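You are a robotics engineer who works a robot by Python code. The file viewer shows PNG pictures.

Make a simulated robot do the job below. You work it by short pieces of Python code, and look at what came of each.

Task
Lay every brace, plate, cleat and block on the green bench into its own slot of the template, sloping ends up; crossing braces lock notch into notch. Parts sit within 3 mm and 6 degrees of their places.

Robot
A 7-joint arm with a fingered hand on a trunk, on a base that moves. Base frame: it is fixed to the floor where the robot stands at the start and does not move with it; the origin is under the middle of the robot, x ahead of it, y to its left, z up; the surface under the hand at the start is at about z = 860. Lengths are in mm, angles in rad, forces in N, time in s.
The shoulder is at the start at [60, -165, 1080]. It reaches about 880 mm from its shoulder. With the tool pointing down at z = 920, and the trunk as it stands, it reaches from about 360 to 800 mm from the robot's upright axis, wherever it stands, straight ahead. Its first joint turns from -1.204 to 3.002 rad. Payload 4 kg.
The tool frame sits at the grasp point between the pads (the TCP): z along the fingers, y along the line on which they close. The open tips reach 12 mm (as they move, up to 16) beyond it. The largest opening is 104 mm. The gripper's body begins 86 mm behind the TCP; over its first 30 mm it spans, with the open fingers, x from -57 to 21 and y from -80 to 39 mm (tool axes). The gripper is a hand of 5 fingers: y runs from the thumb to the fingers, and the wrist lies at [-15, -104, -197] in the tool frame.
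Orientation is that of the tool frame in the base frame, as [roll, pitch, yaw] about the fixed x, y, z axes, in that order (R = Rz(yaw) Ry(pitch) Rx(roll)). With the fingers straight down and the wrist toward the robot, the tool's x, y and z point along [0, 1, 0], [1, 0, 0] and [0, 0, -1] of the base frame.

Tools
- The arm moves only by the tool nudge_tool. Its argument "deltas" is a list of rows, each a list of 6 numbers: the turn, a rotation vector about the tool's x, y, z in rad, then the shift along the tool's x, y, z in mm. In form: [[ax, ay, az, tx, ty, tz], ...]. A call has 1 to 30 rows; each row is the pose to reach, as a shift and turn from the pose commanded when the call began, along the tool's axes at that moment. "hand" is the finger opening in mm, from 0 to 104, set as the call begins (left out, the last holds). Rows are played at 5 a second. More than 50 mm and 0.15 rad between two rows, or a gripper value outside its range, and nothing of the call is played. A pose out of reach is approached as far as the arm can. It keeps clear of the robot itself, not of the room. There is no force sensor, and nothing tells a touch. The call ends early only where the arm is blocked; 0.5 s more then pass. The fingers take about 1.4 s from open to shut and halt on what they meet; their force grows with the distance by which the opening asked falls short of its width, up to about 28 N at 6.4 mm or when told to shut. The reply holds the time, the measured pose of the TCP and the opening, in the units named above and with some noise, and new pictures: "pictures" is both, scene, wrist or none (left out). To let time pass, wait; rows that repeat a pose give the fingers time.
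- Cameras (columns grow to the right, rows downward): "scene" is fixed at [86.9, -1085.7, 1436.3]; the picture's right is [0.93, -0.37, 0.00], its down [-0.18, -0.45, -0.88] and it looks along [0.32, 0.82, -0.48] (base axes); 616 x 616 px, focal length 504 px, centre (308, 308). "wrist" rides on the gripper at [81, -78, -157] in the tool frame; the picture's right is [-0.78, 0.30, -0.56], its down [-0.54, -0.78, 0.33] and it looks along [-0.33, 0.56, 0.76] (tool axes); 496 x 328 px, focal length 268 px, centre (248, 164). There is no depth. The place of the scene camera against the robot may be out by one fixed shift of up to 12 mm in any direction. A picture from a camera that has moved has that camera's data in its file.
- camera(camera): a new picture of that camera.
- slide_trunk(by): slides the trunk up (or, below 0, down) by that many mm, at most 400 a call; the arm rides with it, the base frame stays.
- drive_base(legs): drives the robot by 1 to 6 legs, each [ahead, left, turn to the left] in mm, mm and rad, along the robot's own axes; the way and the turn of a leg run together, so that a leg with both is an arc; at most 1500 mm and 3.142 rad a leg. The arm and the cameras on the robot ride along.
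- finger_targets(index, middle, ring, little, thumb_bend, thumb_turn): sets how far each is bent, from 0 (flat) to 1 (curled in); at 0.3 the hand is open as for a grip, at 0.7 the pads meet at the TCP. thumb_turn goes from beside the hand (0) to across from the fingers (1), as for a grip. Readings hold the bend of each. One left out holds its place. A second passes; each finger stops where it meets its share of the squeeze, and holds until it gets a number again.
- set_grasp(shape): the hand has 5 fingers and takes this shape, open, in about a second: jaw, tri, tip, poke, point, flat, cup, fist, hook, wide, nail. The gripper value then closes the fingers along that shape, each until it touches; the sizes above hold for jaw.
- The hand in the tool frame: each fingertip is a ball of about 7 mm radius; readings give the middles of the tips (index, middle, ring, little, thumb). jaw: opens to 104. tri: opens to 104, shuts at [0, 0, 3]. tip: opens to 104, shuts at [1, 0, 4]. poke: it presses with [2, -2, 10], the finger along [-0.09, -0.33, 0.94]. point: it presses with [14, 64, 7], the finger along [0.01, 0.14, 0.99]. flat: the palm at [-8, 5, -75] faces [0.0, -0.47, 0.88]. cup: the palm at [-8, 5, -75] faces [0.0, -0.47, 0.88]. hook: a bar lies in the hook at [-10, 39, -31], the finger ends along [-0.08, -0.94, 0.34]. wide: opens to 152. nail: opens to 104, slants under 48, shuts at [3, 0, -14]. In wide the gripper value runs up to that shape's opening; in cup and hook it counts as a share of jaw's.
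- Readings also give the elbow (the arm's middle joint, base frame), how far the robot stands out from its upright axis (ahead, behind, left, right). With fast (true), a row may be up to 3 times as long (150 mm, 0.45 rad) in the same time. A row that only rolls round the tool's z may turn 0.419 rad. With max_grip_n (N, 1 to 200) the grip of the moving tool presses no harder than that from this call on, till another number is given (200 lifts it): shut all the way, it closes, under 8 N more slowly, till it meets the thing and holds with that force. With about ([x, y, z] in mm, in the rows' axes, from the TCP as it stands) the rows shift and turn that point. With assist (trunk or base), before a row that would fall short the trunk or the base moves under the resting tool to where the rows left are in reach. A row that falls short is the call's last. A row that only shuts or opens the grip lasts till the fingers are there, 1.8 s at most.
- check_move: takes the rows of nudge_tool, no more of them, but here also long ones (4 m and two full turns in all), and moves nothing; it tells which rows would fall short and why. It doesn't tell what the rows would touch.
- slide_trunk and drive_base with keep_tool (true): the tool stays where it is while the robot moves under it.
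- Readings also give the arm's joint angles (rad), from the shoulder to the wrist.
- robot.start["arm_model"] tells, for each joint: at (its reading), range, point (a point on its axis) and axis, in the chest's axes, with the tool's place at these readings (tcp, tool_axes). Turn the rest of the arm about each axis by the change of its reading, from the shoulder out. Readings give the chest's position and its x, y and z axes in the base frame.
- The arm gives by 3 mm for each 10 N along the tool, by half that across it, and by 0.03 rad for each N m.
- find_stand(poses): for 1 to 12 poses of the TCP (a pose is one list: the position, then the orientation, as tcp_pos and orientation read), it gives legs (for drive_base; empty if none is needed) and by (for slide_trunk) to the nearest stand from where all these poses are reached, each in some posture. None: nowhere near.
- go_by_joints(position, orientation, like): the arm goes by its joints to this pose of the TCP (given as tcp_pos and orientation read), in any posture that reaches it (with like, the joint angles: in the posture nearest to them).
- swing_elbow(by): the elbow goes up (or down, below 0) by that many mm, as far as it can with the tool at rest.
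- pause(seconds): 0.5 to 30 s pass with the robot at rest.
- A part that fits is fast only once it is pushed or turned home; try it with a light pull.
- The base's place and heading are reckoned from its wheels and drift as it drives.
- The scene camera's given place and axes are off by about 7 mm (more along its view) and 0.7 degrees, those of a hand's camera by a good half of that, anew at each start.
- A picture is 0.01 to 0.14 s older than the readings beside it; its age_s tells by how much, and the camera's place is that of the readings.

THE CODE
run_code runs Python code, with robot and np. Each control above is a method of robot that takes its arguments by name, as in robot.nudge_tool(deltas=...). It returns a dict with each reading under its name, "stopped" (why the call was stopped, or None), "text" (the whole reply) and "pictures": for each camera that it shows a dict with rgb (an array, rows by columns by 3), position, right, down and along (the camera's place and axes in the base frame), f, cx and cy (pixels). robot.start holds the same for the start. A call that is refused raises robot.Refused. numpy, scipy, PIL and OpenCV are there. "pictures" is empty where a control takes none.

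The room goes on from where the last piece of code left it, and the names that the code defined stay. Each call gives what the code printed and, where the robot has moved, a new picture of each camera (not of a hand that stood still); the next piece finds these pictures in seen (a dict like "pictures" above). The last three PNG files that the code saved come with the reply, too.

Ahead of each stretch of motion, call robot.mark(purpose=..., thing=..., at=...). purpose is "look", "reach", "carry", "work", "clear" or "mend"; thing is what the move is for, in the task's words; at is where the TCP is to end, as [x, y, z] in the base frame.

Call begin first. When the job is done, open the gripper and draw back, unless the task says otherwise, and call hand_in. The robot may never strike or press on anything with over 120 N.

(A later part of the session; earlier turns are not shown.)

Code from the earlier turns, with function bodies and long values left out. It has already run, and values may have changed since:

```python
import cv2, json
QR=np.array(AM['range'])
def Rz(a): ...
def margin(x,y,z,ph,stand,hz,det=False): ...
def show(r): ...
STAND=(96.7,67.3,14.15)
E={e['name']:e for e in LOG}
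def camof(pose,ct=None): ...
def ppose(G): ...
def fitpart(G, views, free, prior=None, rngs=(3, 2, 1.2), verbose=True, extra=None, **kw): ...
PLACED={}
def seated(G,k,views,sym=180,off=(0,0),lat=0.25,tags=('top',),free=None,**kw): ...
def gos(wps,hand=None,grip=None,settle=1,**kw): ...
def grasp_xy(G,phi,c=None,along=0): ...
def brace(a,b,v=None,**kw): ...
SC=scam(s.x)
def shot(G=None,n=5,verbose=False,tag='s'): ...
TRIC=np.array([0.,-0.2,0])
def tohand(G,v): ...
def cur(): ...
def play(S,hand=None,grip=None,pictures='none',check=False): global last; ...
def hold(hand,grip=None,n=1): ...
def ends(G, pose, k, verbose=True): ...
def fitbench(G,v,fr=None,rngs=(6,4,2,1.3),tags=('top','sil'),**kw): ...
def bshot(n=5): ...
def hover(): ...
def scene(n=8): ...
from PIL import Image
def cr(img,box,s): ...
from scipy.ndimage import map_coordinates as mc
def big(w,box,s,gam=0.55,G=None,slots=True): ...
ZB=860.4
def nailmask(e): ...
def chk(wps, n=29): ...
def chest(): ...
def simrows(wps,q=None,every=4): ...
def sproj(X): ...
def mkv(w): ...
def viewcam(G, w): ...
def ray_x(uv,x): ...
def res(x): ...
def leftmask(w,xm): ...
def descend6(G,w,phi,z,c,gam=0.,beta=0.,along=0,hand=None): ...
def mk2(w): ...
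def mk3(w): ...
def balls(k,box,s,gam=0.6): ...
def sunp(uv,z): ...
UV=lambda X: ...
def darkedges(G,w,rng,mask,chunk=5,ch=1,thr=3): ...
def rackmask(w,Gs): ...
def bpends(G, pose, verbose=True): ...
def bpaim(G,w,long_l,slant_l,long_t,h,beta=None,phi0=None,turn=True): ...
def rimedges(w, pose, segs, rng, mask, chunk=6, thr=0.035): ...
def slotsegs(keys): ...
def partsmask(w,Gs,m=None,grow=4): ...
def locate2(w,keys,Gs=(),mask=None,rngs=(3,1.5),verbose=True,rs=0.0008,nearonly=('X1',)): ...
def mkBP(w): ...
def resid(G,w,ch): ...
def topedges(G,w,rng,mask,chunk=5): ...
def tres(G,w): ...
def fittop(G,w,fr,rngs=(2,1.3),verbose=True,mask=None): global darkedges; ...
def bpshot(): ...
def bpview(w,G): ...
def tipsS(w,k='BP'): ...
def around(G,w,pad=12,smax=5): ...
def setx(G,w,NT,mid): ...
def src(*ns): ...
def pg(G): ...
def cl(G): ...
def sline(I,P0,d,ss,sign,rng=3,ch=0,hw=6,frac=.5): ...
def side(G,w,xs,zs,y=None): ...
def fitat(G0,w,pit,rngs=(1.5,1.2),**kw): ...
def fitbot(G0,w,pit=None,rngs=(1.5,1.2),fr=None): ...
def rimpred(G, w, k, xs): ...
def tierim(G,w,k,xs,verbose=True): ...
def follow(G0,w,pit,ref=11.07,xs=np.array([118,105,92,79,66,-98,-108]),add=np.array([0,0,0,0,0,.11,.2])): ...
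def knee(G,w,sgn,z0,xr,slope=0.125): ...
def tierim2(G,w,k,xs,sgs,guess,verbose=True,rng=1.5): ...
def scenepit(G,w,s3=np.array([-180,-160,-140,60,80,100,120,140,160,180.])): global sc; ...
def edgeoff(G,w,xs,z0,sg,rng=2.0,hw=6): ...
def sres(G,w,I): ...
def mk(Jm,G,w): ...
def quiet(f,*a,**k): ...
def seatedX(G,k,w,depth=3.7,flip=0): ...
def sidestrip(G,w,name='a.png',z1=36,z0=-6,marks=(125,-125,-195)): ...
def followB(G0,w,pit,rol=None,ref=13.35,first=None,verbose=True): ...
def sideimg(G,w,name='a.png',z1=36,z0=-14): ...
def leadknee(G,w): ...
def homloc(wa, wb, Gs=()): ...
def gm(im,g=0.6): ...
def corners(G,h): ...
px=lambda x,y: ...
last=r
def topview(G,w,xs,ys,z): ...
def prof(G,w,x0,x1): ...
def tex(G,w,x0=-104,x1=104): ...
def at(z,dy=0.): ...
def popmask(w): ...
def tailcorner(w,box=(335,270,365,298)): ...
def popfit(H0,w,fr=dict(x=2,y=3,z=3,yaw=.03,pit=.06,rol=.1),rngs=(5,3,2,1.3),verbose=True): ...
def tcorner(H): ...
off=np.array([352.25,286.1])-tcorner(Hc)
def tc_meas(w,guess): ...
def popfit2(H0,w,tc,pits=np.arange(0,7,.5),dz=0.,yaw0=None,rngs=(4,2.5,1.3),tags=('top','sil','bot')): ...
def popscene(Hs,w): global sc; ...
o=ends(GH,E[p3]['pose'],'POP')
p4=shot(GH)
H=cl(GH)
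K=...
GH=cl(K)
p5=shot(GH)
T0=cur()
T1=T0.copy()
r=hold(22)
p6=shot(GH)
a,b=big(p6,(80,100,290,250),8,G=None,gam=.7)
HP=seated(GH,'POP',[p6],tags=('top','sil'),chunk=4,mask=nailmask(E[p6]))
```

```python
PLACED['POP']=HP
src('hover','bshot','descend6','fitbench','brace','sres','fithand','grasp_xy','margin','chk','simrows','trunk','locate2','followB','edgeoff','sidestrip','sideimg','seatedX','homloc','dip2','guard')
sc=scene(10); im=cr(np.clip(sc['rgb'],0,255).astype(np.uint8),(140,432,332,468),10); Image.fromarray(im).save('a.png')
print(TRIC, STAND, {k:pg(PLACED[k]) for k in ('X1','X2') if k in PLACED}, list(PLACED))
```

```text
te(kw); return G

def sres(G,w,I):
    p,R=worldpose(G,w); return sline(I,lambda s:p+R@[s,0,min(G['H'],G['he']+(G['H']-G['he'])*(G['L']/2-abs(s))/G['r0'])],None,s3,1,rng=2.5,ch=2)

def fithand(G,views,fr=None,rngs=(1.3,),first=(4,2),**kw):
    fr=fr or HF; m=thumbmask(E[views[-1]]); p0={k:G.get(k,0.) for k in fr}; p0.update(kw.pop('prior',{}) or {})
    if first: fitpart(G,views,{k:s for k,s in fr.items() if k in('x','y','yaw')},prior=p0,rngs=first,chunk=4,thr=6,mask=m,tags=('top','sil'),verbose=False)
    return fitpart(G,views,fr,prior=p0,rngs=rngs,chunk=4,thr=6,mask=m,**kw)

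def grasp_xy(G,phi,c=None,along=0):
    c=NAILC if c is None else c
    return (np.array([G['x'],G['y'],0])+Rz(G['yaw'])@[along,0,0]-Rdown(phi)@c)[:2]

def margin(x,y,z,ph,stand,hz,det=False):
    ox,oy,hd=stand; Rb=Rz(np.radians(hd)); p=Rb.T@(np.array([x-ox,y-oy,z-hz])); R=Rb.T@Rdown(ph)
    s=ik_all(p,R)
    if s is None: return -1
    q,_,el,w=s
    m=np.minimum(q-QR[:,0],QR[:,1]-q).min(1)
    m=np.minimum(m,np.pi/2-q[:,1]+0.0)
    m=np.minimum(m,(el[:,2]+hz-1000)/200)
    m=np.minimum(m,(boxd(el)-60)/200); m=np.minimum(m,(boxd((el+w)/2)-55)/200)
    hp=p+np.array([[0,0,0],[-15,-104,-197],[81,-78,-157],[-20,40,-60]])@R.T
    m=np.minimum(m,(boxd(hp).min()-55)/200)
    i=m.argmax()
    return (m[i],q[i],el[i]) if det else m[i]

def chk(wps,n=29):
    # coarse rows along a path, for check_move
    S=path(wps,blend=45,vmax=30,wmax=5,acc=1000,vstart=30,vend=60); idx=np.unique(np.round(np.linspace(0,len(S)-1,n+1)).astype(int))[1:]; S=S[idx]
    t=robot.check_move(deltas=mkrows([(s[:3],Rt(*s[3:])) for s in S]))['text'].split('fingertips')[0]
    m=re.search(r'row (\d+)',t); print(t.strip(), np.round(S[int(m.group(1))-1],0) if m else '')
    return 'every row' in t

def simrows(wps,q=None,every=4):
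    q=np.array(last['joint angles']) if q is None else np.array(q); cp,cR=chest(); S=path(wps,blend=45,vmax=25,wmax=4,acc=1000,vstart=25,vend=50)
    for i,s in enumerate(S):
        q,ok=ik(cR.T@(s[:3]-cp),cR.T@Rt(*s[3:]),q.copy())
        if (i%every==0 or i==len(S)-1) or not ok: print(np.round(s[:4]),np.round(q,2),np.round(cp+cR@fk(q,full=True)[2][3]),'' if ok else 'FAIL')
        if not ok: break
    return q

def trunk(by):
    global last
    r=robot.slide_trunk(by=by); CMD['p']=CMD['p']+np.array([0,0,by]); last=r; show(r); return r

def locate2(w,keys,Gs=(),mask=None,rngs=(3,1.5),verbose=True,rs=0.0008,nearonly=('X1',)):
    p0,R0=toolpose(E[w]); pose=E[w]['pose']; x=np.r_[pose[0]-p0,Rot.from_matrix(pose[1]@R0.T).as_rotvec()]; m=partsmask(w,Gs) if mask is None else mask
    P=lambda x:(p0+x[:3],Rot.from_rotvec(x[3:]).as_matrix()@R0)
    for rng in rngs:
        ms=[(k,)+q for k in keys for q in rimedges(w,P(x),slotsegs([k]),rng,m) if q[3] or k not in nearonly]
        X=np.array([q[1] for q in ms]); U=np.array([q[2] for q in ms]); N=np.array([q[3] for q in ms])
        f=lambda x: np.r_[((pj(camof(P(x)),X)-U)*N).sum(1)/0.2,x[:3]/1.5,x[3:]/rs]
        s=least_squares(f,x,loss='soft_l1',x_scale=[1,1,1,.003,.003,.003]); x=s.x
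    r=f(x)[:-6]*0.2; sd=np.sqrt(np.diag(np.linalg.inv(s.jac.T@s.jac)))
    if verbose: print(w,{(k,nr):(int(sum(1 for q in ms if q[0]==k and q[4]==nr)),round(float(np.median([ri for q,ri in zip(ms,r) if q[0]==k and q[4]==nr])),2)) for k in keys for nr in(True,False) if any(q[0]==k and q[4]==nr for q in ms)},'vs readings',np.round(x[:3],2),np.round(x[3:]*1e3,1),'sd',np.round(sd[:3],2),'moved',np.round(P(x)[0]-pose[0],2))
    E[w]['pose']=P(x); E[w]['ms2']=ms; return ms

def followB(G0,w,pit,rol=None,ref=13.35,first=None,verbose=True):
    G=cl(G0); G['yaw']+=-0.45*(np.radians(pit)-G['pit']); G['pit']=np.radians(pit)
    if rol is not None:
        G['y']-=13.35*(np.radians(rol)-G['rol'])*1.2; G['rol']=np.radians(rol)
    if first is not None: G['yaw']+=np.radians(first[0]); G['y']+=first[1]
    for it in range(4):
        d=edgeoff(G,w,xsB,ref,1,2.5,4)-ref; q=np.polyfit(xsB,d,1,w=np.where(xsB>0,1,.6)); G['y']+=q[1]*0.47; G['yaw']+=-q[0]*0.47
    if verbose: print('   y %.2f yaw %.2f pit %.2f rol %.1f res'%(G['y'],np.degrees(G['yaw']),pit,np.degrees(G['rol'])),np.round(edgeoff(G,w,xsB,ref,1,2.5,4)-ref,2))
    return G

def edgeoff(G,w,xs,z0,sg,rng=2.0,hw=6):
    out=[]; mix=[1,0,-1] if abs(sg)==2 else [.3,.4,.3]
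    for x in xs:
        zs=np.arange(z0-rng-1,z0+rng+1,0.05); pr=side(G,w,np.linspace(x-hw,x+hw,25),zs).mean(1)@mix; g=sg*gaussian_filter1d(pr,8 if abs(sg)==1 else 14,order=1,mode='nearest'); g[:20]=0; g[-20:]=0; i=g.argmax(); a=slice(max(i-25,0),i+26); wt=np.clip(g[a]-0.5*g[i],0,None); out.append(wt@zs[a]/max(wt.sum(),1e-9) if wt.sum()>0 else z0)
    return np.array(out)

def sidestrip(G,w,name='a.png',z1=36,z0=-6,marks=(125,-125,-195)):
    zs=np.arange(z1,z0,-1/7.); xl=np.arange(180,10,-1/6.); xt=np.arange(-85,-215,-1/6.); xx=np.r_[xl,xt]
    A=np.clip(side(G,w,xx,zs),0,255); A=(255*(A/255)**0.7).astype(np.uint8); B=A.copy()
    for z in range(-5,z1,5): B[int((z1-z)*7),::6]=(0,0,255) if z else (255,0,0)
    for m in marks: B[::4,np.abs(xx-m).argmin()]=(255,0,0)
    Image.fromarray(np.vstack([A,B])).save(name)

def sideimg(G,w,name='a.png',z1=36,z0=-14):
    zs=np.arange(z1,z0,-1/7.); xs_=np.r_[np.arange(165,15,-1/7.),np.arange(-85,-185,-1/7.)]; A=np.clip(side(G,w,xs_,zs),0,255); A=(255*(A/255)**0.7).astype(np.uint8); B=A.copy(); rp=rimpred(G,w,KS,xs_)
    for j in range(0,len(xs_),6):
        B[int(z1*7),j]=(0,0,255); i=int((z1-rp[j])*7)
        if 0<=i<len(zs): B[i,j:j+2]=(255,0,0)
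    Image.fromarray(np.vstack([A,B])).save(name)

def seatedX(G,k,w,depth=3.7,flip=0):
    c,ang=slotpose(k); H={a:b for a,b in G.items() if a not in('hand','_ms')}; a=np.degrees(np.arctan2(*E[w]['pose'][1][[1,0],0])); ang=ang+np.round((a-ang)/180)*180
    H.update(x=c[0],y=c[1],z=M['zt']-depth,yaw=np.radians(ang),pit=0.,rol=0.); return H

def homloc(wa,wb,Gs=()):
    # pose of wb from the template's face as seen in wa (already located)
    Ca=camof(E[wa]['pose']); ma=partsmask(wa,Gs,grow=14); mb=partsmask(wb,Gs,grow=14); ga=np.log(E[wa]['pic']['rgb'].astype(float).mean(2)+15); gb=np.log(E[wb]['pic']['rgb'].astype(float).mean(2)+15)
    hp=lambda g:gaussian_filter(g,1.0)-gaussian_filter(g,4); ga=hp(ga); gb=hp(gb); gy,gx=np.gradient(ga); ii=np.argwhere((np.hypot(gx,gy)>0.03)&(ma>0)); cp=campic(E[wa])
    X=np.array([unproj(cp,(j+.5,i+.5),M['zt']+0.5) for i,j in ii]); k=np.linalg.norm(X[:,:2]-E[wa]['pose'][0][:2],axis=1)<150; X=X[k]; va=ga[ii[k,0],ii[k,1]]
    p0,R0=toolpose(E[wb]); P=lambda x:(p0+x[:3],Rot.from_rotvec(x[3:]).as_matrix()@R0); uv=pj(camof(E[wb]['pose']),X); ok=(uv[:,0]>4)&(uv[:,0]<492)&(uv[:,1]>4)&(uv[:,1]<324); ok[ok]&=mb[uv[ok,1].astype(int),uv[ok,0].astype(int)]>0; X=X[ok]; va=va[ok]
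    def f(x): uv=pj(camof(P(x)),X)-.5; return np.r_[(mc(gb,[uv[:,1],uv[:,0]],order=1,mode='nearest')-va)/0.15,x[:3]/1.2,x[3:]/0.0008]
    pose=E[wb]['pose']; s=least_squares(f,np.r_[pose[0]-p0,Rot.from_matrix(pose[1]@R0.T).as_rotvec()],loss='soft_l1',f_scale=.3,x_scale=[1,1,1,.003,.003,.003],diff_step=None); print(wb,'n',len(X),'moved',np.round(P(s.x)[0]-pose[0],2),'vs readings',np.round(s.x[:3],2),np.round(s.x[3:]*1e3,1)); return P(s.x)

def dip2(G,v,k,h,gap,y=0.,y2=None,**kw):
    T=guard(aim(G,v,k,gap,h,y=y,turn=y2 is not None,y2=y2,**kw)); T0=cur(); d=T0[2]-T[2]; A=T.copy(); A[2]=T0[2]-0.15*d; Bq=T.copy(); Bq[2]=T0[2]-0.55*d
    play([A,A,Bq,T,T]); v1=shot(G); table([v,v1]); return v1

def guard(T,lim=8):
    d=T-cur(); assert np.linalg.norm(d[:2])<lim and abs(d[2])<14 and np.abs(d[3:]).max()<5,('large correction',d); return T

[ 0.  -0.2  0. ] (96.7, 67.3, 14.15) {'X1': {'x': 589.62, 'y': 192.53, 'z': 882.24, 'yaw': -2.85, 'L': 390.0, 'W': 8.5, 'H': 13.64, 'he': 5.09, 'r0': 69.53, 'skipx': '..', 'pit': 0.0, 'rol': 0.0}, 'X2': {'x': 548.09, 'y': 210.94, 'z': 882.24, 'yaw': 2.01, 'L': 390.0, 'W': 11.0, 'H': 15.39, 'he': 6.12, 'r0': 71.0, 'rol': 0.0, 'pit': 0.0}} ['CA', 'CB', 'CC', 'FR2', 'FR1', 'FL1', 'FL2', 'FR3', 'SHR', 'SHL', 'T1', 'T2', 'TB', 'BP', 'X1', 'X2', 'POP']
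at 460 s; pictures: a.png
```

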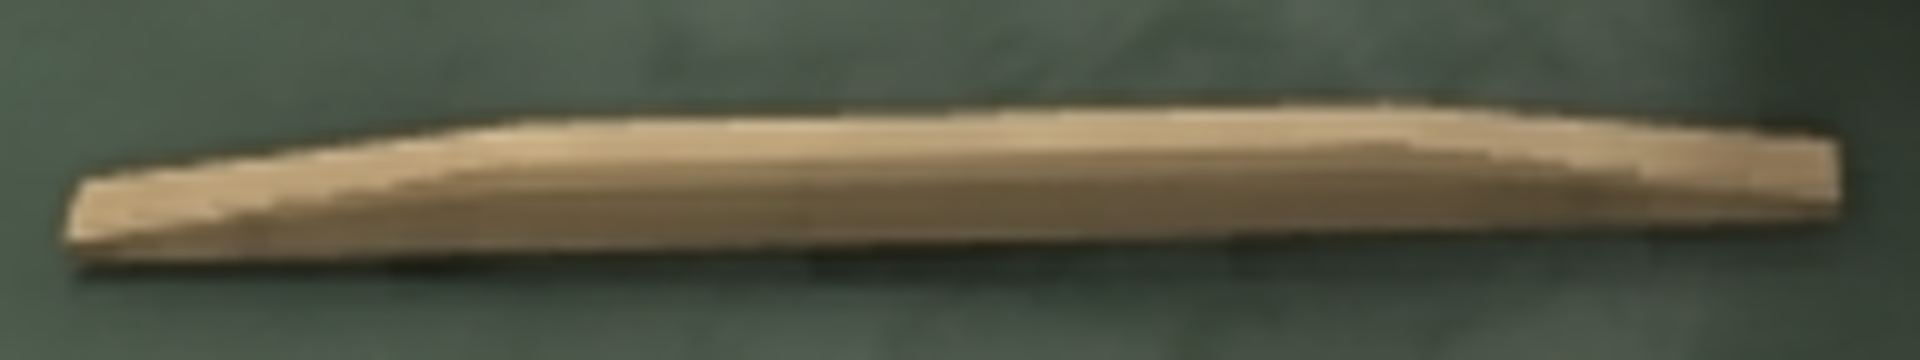

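```python
px=lambda a,b:(140+a/10,432+b/10)
A=sunp(px(72,263),ZB); Bq=sunp(px(1838,219),ZB); d=(Bq-A); L=np.linalg.norm(d); u=d/L; n=np.array([-u[1],u[0],0]); print(A,Bq,L,np.degrees(np.arctan2(u[1],u[0])))
GT=brace(A+n*6.5,Bq+n*6.5,W=13.,H=19.,he=5.,r0=69.); GT['L']=276.; print(pg(GT))
def drawsc(G,box,s,name='a.png',I=None):
    im=cr(np.clip((I if I is not None else sc['rgb']),0,255).astype(np.uint8),box,s).copy(); p,R=ppose(G)
    for sy in(1,-1):
        P=[(-G['L']/2,0),(-G['L']/2,G['he']),(-G['L']/2+G['r0'],G['H']),(G['L']/2-G['r0'],G['H']),(G['L']/2,G['he']),(G['L']/2,0)]
        U=(sproj([p+R@[a,sy*G['W']/2,b] for a,b in P])-box[:2])*s
        cv2.polylines(im,[np.round(U).astype(np.int32)],True,(255,0,0) if sy<0 else (0,0,255),1)
    Image.fromarray(im).save(name)
drawsc(GT,(140,432,332,468),10)
hz=chest()[0][2]
for ph in (70.4,):
  for z in (875,930):
    print(ph,z,margin(GT['x'],GT['y'],z,ph,STAND,hz,True))
print(margin(500,48,898,66,STAND,hz,True), last['joint angles'])
```

```text
[  61.6153844  -461.53971844  860.4       ] [ 321.80713314 -554.20478816  860.4       ] 276.2002195088344 -19.602922663486773
{'x': 193.89, 'y': -501.75, 'z': 860.4, 'yaw': -0.34, 'L': 276.0, 'W': 13.0, 'H': 19.0, 'he': 5.0, 'r0': 69.0}
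70.4 875 (np.float64(0.21217141364780367), array([ 1.24369589,  1.2657753 ,  2.30483967,  1.24880439, -1.84512789, -1.74517979,  2.78979859]), array([ 138.67499831, -489.76529965,  -40.44297732]))
70.4 930 (np.float64(0.22762770213387373), array([ 1.71888509,  1.26501528,  1.86664929,  1.32874895, -1.97035208, -1.76005784,  2.7743423 ]), array([ 143.74910741, -490.98730242,    7.14287466]))
(np.float64(0.24583517281973943), array([ 1.65678982,  1.14877024, -2.24366792,  2.26743483,  0.82892149, -0.50409144,  0.55566733]), array([ 213.73889383, -464.76212584,    1.26817714])) [1.072, 1.285, -1.658, 2.278, 0.866, -0.623, 0.363]
at 460 s; pictures: a.png
```

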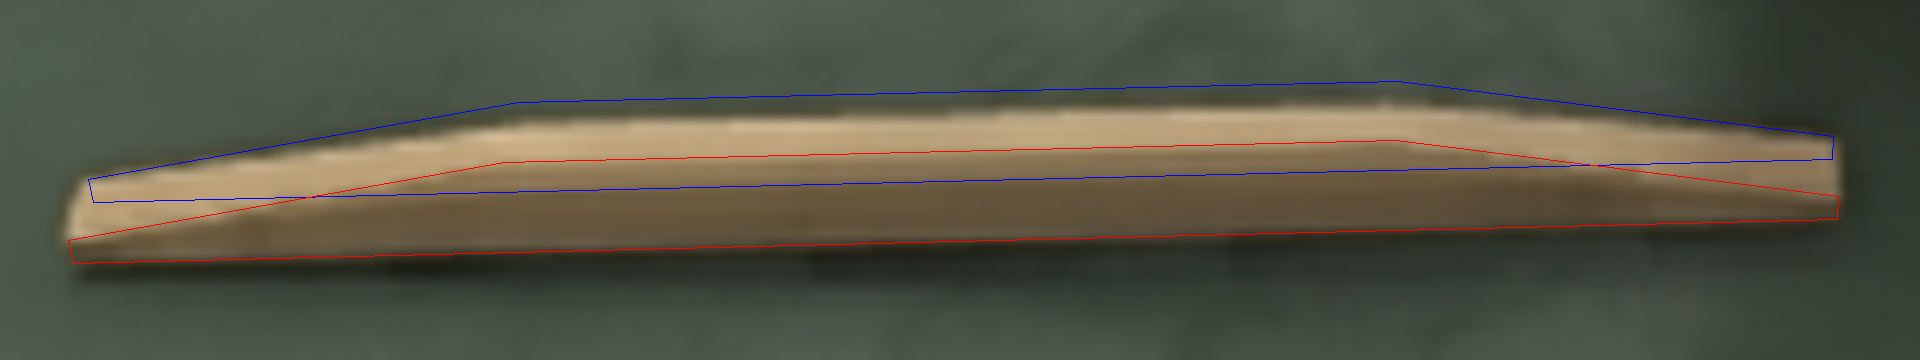

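```python
GT.update(H=17.,he=5.)
g=grasp_xy(GT,70.4,TRIC); c0=cur()
w=[(c0[0],c0[1],905,63,0,0),(530,-110,920,64,0,0),(420,-380,925,67,0,0),(g[0],g[1],925,70.4,0,0),(g[0],g[1],875,70.4,0,0)]
simrows(w,every=2); chk(w)
print(QR)
```

```text
[493.  20. 901.  63.] [ 1.12  1.33 -1.65  2.31  0.93 -0.64  0.32] [ 361. -367. 1200.] 
[506. -26. 911.  63.] [ 1.17  1.47 -1.66  2.27  1.19 -0.58  0.02] [ 325. -387. 1222.] 
[519. -73. 916.  64.] [ 1.19  1.57 -1.66  2.2   1.49 -0.56 -0.32] [ 294. -398. 1237.] 
[ 521. -122.  920.   64.] [ 1.19  1.68 -1.66  2.13  1.75 -0.58 -0.65] [ 263. -407. 1250.] 
[ 506. -169.  921.   65.] [ 1.2   1.79 -1.69  2.1   1.95 -0.62 -0.93] [ 226. -411. 1263.] 
[ 487. -215.  922.   65.] [ 1.23  1.89 -1.74  2.04  2.11 -0.68 -1.17] [ 193. -412. 1273.] 
[ 469. -260.  923.   66.] [ 1.27  1.98 -1.79  1.97  2.22 -0.78 -1.37] [ 164. -411. 1276.] 
[ 450. -306.  924.   66.] [ 1.3   2.04 -1.83  1.88  2.3  -0.88 -1.53] [ 142. -408. 1277.] 
[ 431. -352.  924.   67.] [ 1.33  2.09 -1.85  1.76  2.35 -1.   -1.67] [ 126. -405. 1275.] 
[ 399. -389.  925.   67.] [ 1.35  2.15 -1.89  1.68  2.38 -1.09 -1.79] [ 106. -400. 1276.] 
[ 357. -414.  925.   68.] [ 1.36  2.22 -1.92  1.64  2.39 -1.17 -1.9 ] [  81. -392. 1278.] 
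[ 313. -438.  925.   69.] [ 1.37  2.29 -1.95  1.58  2.39 -1.25 -2.02] [  58. -383. 1280.] 
[ 270. -461.  925.   69.] [ 1.38  2.35 -1.98  1.51  2.39 -1.33 -2.13] [  41. -375. 1280.] 
[ 226. -484.  925.   70.] [ 1.4   2.39 -2.01  1.41  2.39 -1.41 -2.25] [  29. -369. 1278.] 
[ 194. -502.  900.   70.] [ 1.47  2.38 -2.11  1.28  2.37 -1.45 -2.36] [  29. -370. 1260.] 
[ 194. -502.  875.   70.] [ 1.53  2.36 -2.18  1.24  2.36 -1.42 -2.38] [  34. -373. 1244.] 
every row is in reach 
[[-1.15192  2.96706]
 [-0.40143  2.56563]
 [-2.56563  2.56563]
 [ 0.03491  2.51327]
 [-2.86234  2.86234]
 [-2.00713  2.00713]
 [-3.00197  3.00197]]
at 460 s; pictures: scene, wrist
```

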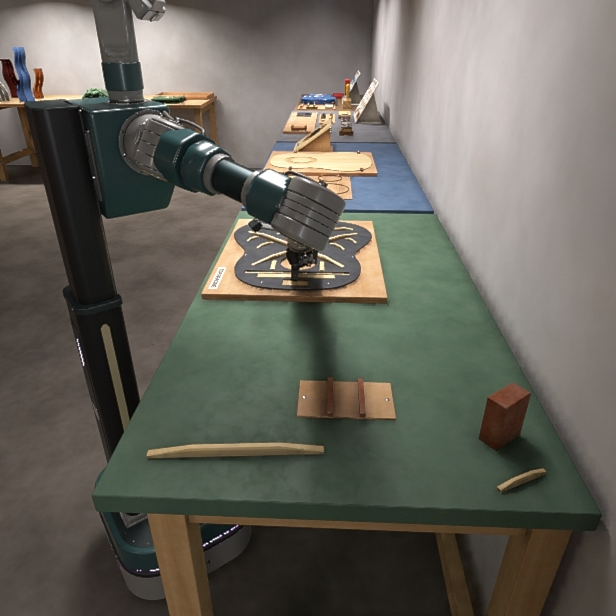

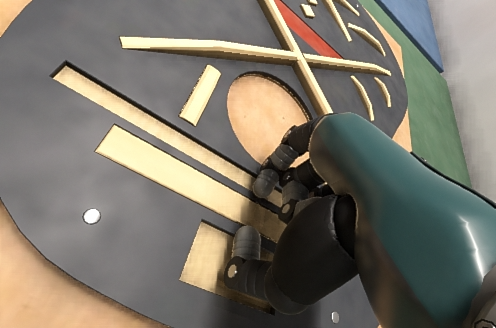

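```python
robot.mark(purpose='reach',thing='transverse brace',at=[float(g[0]),float(g[1]),875.])
w=[(c0[0],c0[1],908,63,0,0),(535,-110,920,64,0,0),(420,-380,925,67,0,0),(g[0],g[1],925,70.4,0,0)]
r=gos(w,settle=1,vstart=6,blend=60,vmax=42)
if not r['stopped']:
    last=robot.set_grasp(shape='tri'); show(last)
    ht=hover(); 
    G=cl(GT); a,b=big(ht,(0,0,496,328),3,G=G,gam=.8,slots=False); Image.fromarray(b).save('a.png')
```

```text
t 464.6 tcp [ 194.8 -500.7  924. ] phi 70.49 z-ax [ 0.001  0.002 -1.   ] open 22.5 stopped None
  q [1.408, 2.424, -2.007, 1.356, 2.363, -1.475, -2.306] elbow [17.1, -362.6, 1272.4] chest [93.4, 66.4, 1240.2]
t 465.5 tcp [ 194.7 -500.6  924.1] phi 70.37 z-ax [ 0.001  0.002 -1.   ] open 98.5 stopped None
  q [1.408, 2.424, -2.007, 1.356, 2.363, -1.473, -2.306] elbow [15.5, -363.8, 1272.1] chest [93.3, 66.5, 1240.2]
offset [ 1.5  1.5 -1.4]
at 465 s; pictures: scene, wrist, a.png
```

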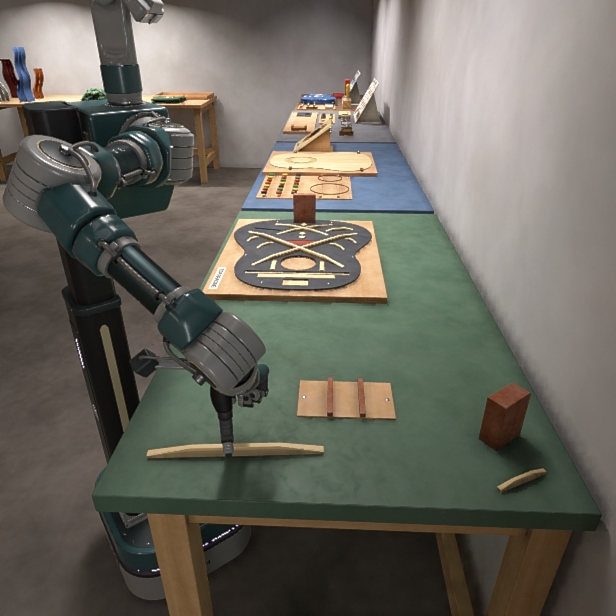

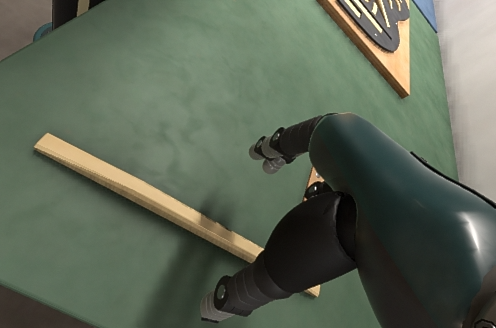

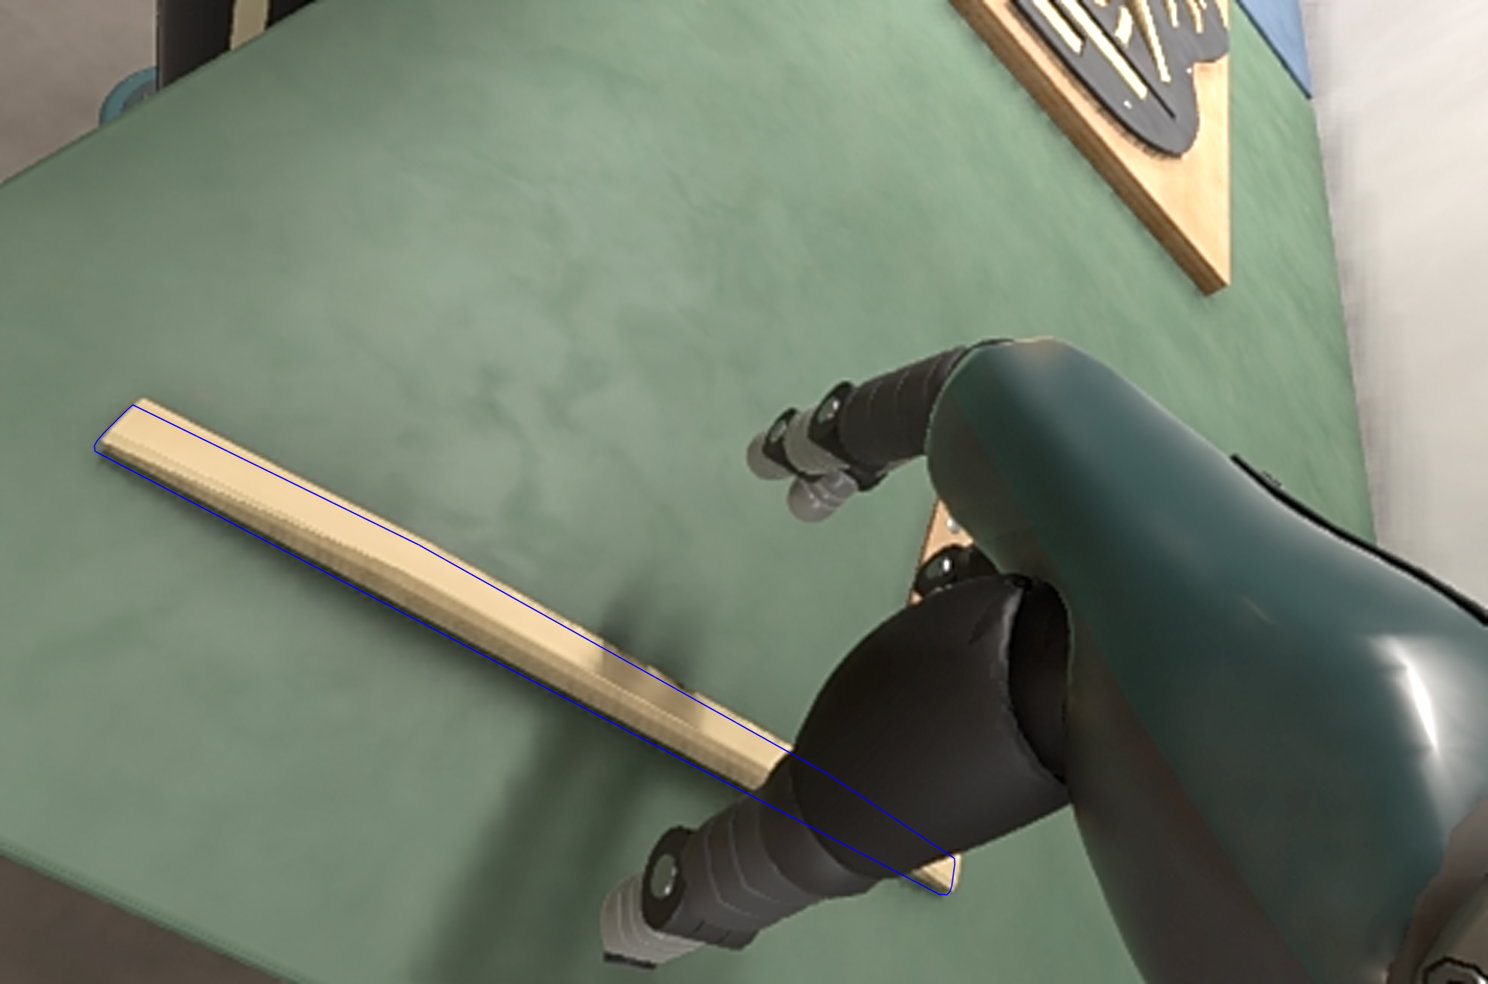

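```python
G=cl(GT); fitbench(G,ht,dict(x=4,y=4,yaw=.05,H=2,he=1,r0=5)); print(pg(G))
a,b=big(ht,(25,120,275,275),7,G=G,gam=.8,slots=False); Image.fromarray(b).save('a.png'); Image.fromarray(a).save('b.png')
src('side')
zs=np.arange(40,-6,-1/7.); xl=np.arange(150,-60,-1/8.)
sg=1 if np.cos(G['yaw']-np.radians(160))>0 else -1; print(sg)
```

```text
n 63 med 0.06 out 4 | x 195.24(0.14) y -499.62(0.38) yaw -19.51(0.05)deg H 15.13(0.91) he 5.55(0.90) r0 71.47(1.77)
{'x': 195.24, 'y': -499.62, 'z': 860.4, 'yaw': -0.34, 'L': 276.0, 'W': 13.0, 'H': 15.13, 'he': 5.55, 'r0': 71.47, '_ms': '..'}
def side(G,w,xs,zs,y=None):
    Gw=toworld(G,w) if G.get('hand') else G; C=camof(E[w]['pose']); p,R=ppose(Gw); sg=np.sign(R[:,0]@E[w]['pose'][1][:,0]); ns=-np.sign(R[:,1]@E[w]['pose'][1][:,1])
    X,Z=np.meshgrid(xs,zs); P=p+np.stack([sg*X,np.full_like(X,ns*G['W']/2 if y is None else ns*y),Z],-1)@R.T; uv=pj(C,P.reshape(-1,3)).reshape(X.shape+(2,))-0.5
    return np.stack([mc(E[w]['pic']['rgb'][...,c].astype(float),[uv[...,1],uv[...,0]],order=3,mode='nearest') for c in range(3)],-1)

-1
at 465 s; pictures: a.png, b.png
```

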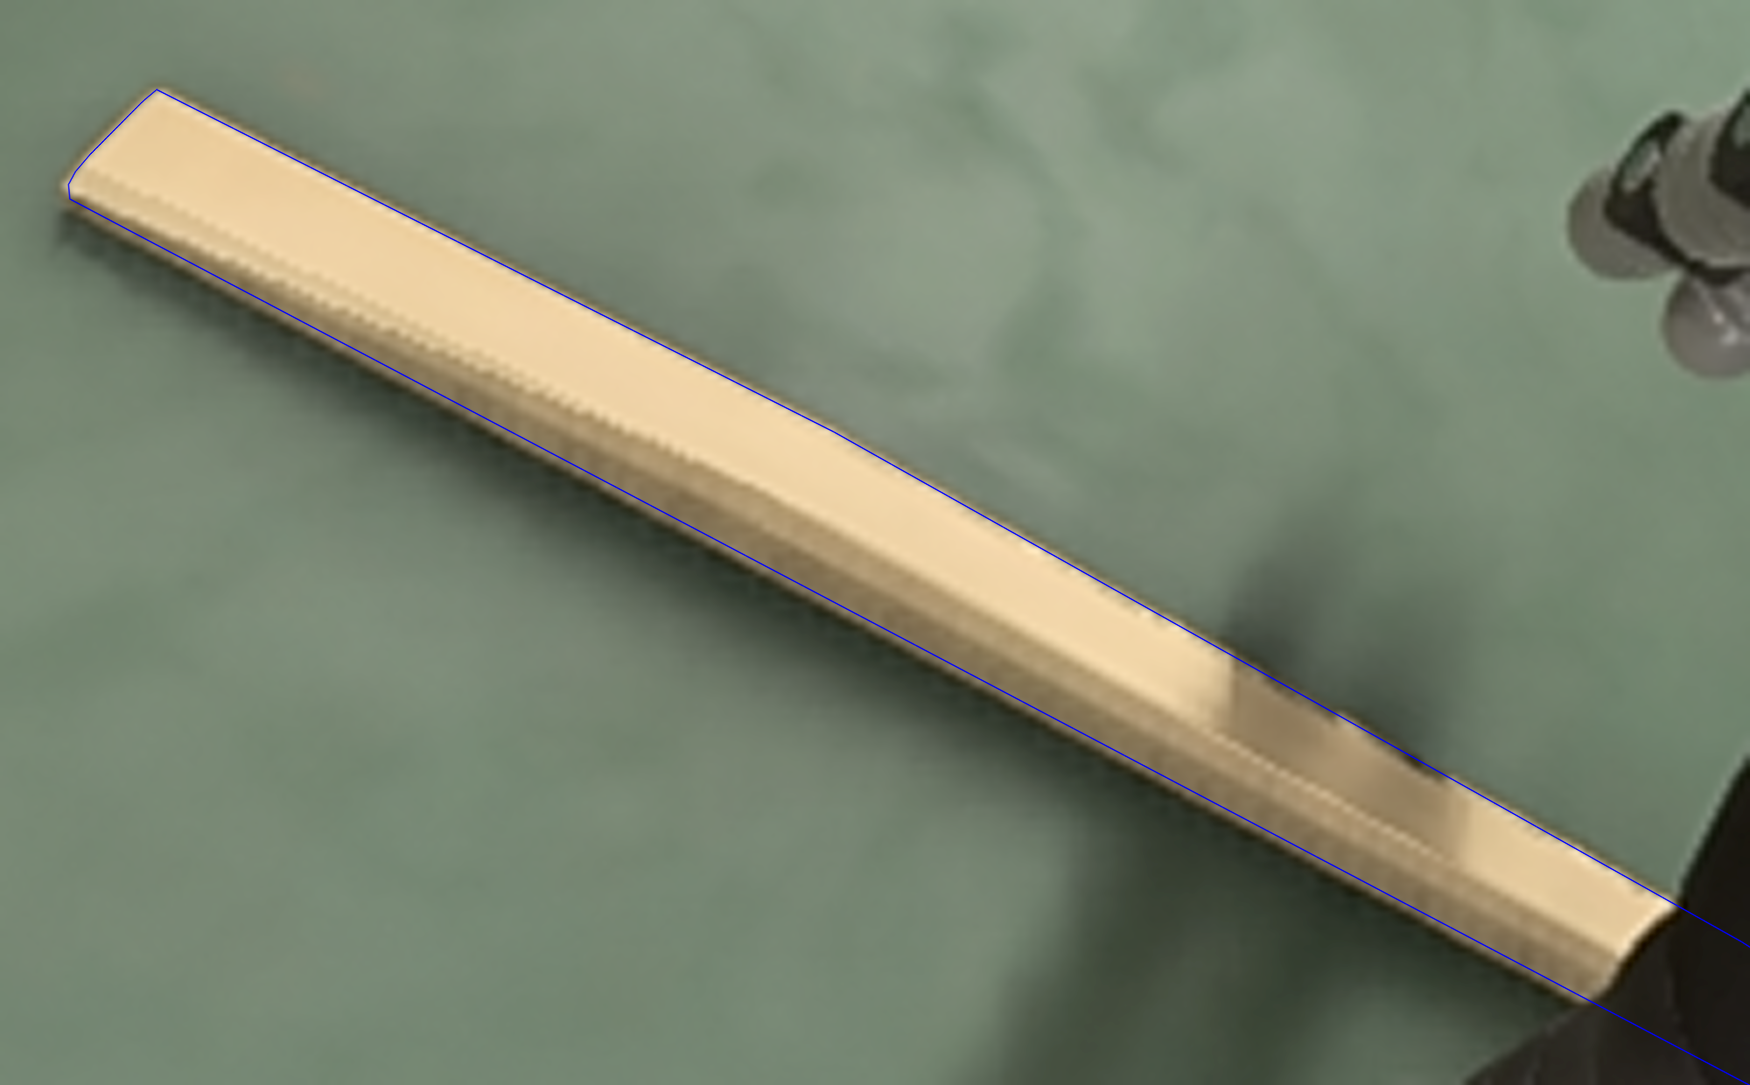

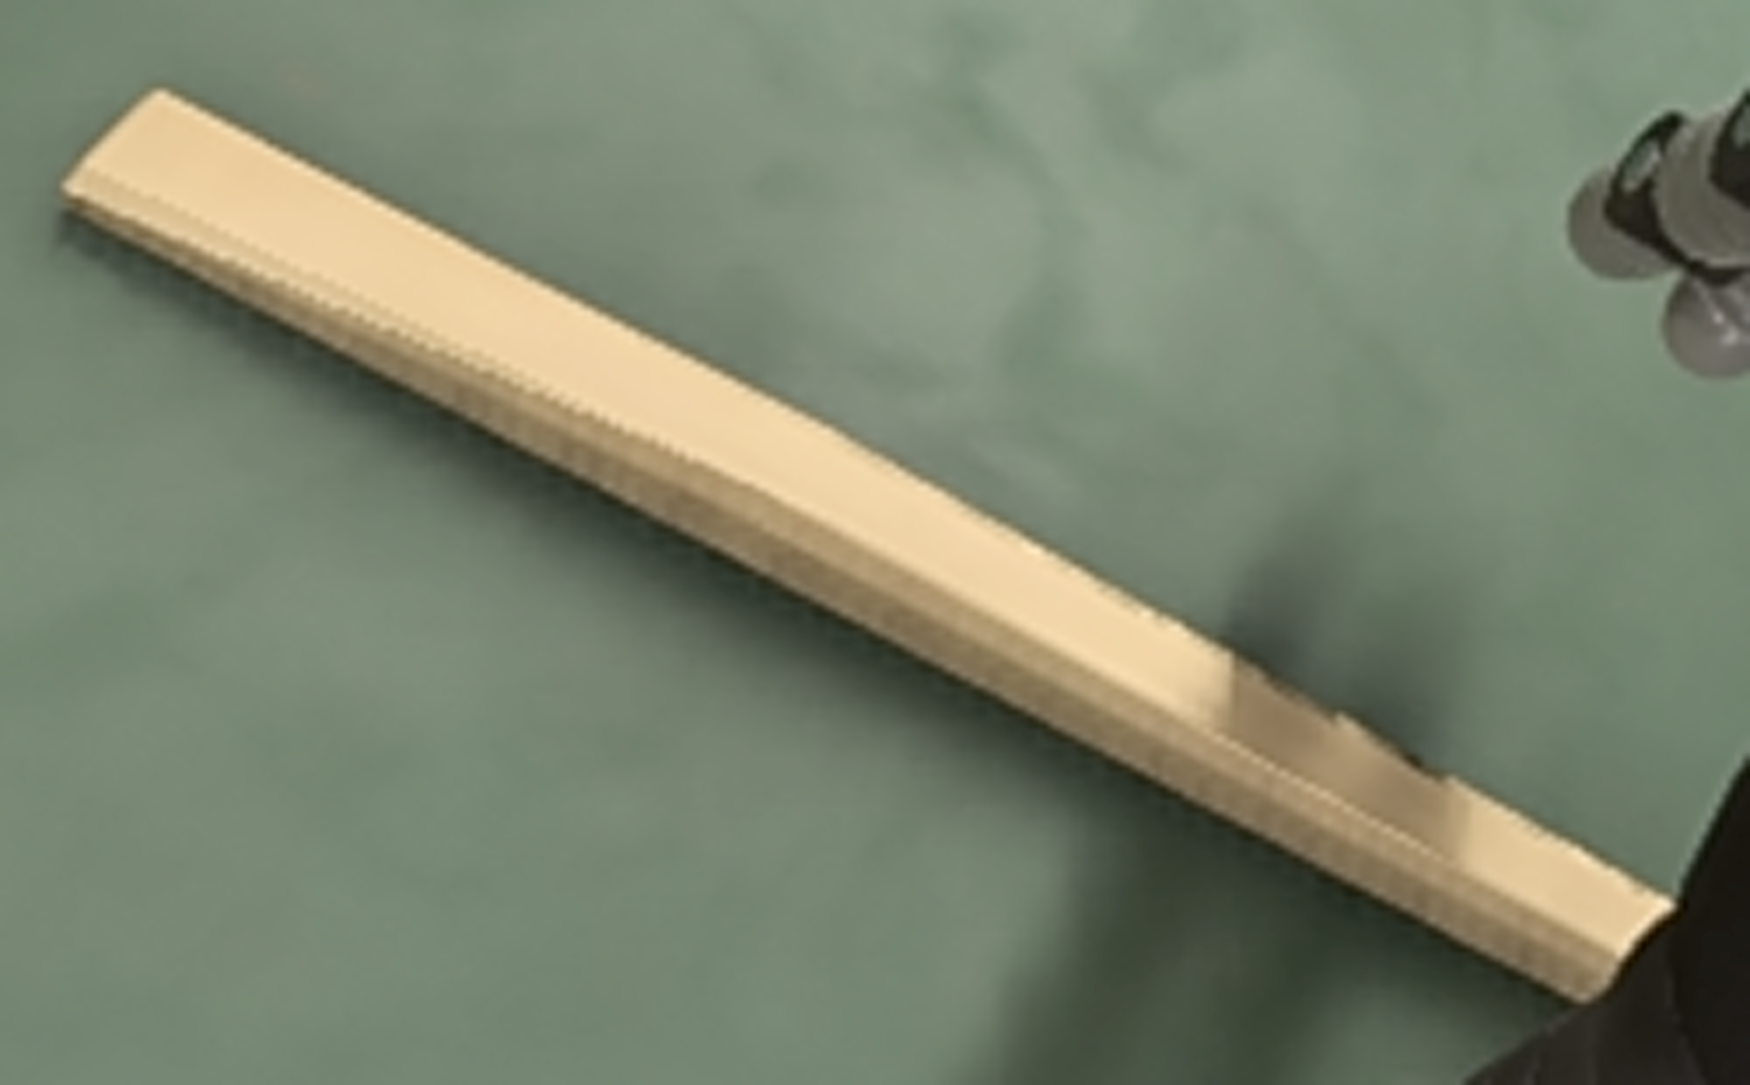

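```python
zs=np.arange(50,-6,-1/8.); xl=np.arange(145,-45,-1/9.)
A=np.clip(side(G,ht,xl,zs),0,255).astype(np.uint8); B=A.copy()
for z in range(-5,50,5): B[int((50-z)*8),::6]=(0,0,255) if z else (255,0,0)
Image.fromarray(np.vstack([A,B])).save('a.png')
zs=np.arange(-4,46,.5)
pr=side(G,ht,np.linspace(30,60,40),zs).mean(1)
print([(float(z),int(p[0]),int(p[1])) for z,p in zip(zs,pr)])
# scene profile
p,R=ppose(G); zz=np.arange(-3,34,.5)
I=sc['rgb']
pr=[np.mean([mc(I[...,0].astype(float),[[u[1]-.5],[u[0]-.5]],order=3)[0] for u in sproj([p+R@[s,-6.5,z] for s in np.linspace(-50,50,41)])]) for z in zz]
print([(float(z),int(q)) for z,q in zip(zz,pr)])
C=camof(E[ht]['pose']); print(R.T@(E[ht]['pose'][0]+E[ht]['pose'][1]@[82,-75,-153]-p), R.T@(SC['position']-p))
```

```text
[(-4.0, 35, 33), (-3.5, 43, 39), (-3.0, 52, 48), (-2.5, 63, 57), (-2.0, 73, 66), (-1.5, 83, 74), (-1.0, 89, 80), (-0.5, 93, 83), (0.0, 95, 84), (0.5, 95, 83), (1.0, 94, 81), (1.5, 93, 80), (2.0, 92, 79), (2.5, 92, 79), (3.0, 93, 79), (3.5, 93, 79), (4.0, 94, 80), (4.5, 95, 80), (5.0, 96, 81), (5.5, 97, 82), (6.0, 97, 82), (6.5, 98, 83), (7.0, 99, 83), (7.5, 99, 83), (8.0, 100, 83), (8.5, 100, 84), (9.0, 102, 85), (9.5, 105, 87), (10.0, 109, 91), (10.5, 114, 95), (11.0, 120, 100), (11.5, 125, 106), (12.0, 131, 111), (12.5, 135, 114), (13.0, 138, 117), (13.5, 139, 118), (14.0, 140, 118), (14.5, 140, 118), (15.0, 139, 117), (15.5, 139, 117), (16.0, 139, 117), (16.5, 139, 116), (17.0, 139, 116), (17.5, 138, 115), (18.0, 138, 115), (18.5, 139, 116), (19.0, 142, 118), (19.5, 147, 123), (20.0, 154, 129), (20.5, 163, 137), (21.0, 171, 146), (21.5, 180, 154), (22.0, 187, 161), (22.5, 194, 167), (23.0, 199, 172), (23.5, 203, 176), (24.0, 206, 178), (24.5, 207, 179), (25.0, 208, 179), (25.5, 207, 178), (26.0, 206, 177), (26.5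, 206, 177), (27.0, 206, 176), (27.5, 206, 176), (28.0, 206, 176), (28.5, 206, 176), (29.0, 206, 177), (29.5, 206, 177), (30.0, 206, 177), (30.5, 206, 177), (31.0, 206, 177), (31.5, 206, 177), (32.0, 206, 177), (32.5, 206, 177), (33.0, 206, 177), (33.5, 206, 177), (34.0, 207, 178), (34.5, 207, 178), (35.0, 207, 178), (35.5, 207, 178), (36.0, 207, 178), (36.5, 208, 178), (37.0, 208, 179), (37.5, 209, 179), (38.0, 210, 180), (38.5, 211, 181), (39.0, 211, 182), (39.5, 211, 181), (40.0, 209, 180), (40.5, 206, 177), (41.0, 202, 175), (41.5, 199, 173), (42.0, 196, 172), (42.5, 191, 170), (43.0, 180, 162), (43.5, 162, 147), (44.0, 138, 127), (44.5, 114, 107), (45.0, 96, 92), (45.5, 85, 85)]
[(-3.0, 59), (-2.5, 69), (-2.0, 78), (-1.5, 85), (-1.0, 91), (-0.5, 94), (0.0, 95), (0.5, 95), (1.0, 94), (1.5, 94), (2.0, 94), (2.5, 95), (3.0, 96), (3.5, 96), (4.0, 97), (4.5, 98), (5.0, 99), (5.5, 100), (6.0, 101), (6.5, 101), (7.0, 101), (7.5, 102), (8.0, 102), (8.5, 104), (9.0, 106), (9.5, 109), (10.0, 114), (10.5, 119), (11.0, 124), (11.5, 128), (12.0, 132), (12.5, 134), (13.0, 135), (13.5, 135), (14.0, 137), (14.5, 140), (15.0, 146), (15.5, 154), (16.0, 164), (16.5, 173), (17.0, 180), (17.5, 185), (18.0, 187), (18.5, 188), (19.0, 187), (19.5, 186), (20.0, 186), (20.5, 187), (21.0, 189), (21.5, 191), (22.0, 192), (22.5, 188), (23.0, 179), (23.5, 163), (24.0, 143), (24.5, 122), (25.0, 103), (25.5, 89), (26.0, 80), (26.5, 75), (27.0, 73), (27.5, 73), (28.0, 73), (28.5, 74), (29.0, 74), (29.5, 74), (30.0, 74), (30.5, 74), (31.0, 74), (31.5, 74), (32.0, 74), (32.5, 74), (33.0, 74), (33.5, 74)]
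[-81.73783625 -75.49011422 216.1232373 ] [  91.73926087 -593.03667664  586.39393333]
at 465 s; pictures: a.png
```

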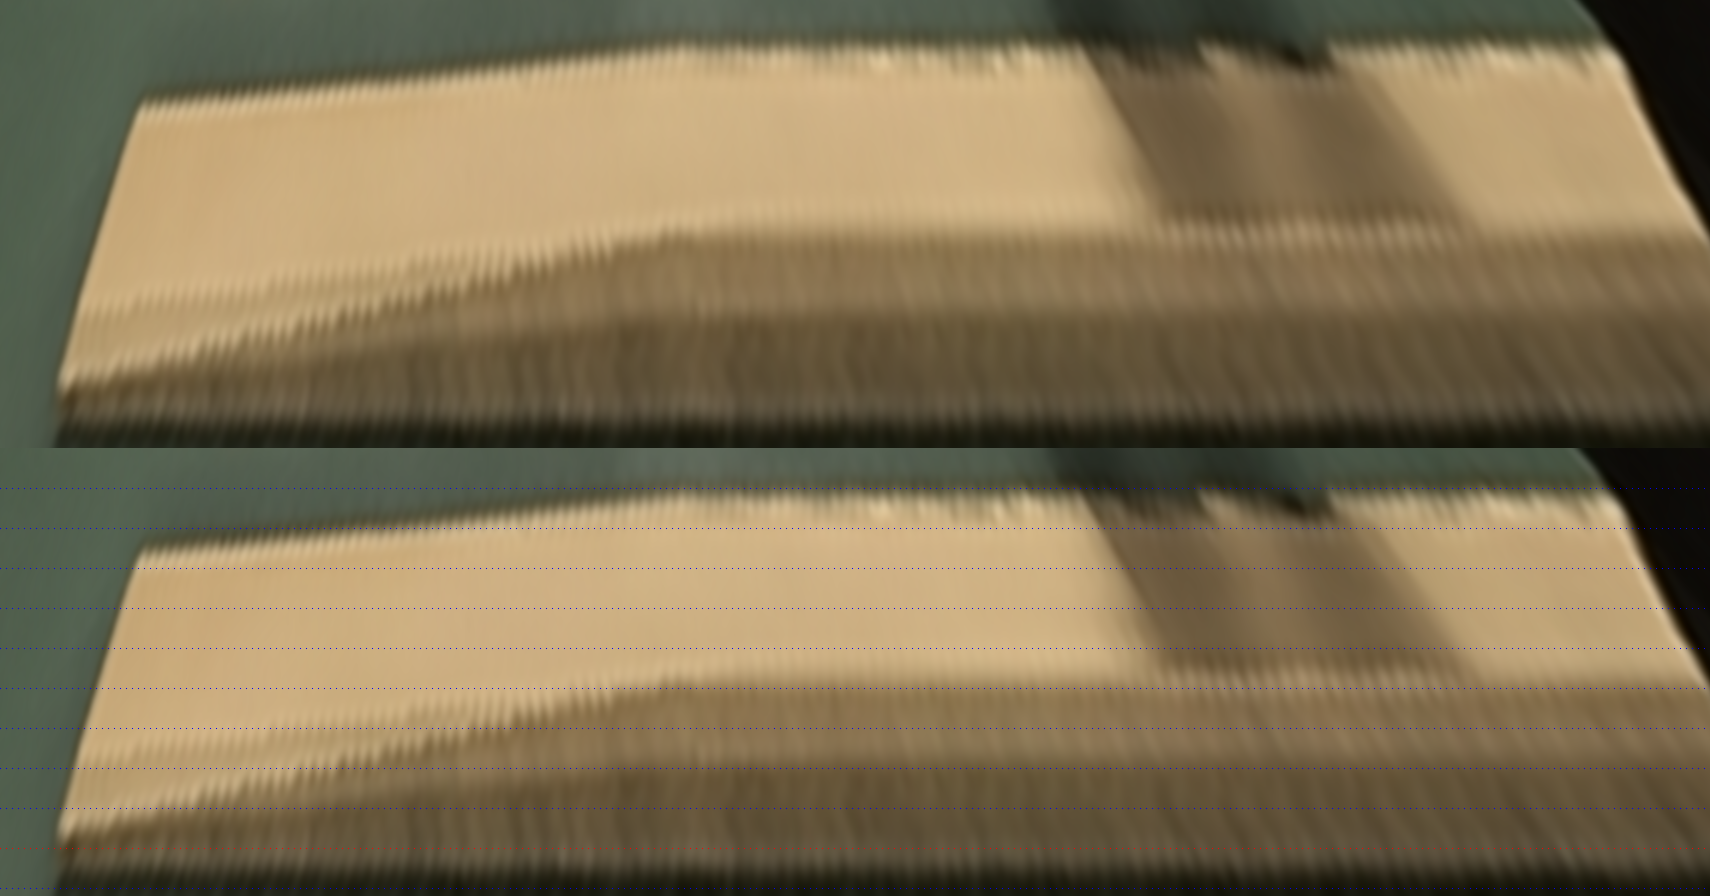

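```python
GT=cl(G); nn=Rz(GT['yaw'])[:,1]; GT['x']-=0.88*nn[0]; GT['y']-=0.88*nn[1]; GT.update(H=16.,he=5.5,r0=70.)
gq=grasp_xy(GT,70.5,TRIC); robot.mark(purpose='reach',thing='transverse brace',at=[float(gq[0]),float(gq[1]),874.4])
bias=E[ht]['pose'][0]-E[ht]['cmd'][0]; print(bias)
r=descend6(GT,ht,70.5,874.6-bias[2]*0.8,TRIC,gam=-1.5,hand=30)
g1=bshot(); print(E[g1]['pose'][0], last['fingertips'])
H=tohand(GT,g1); print(pg(H), np.degrees(H['yaw']))
a,b=big(g1,(20,80,330,290),6,G=GT,gam=.8,slots=False); Image.fromarray(b).save('a.png')
```

```text
[ 1.46812395  1.53611656 -1.36511732]
t 467.0 tcp [ 193.5 -503.   874.2] phi 70.55 z-ax [ 0.012  0.023 -1.   ] open 32.5 stopped None
  q [1.543, 2.374, -2.145, 1.25, 2.339, -1.457, -2.363] elbow [26.1, -367.7, 1235.0] chest [93.4, 66.4, 1240.2]
[ 194.22076751 -502.78311242  874.2455457 ] [[8.8, 22.2, 4.3], [-8.6, 21.2, 3.8], [-24.9, -6.7, -55.5], [-35.7, -8.0, -62.0], [-0.9, -24.3, 3.4]]
{'x': 0.14, 'y': 2.08, 'z': 13.9, 'yaw': 3.14, 'L': 276.0, 'W': 13.0, 'H': 16.0, 'he': 5.5, 'r0': 70.0, 'hand': 1.0, 'pit': 0.0, 'rol': -0.03} 179.98235327215485
at 467 s; pictures: scene, wrist, a.png
```

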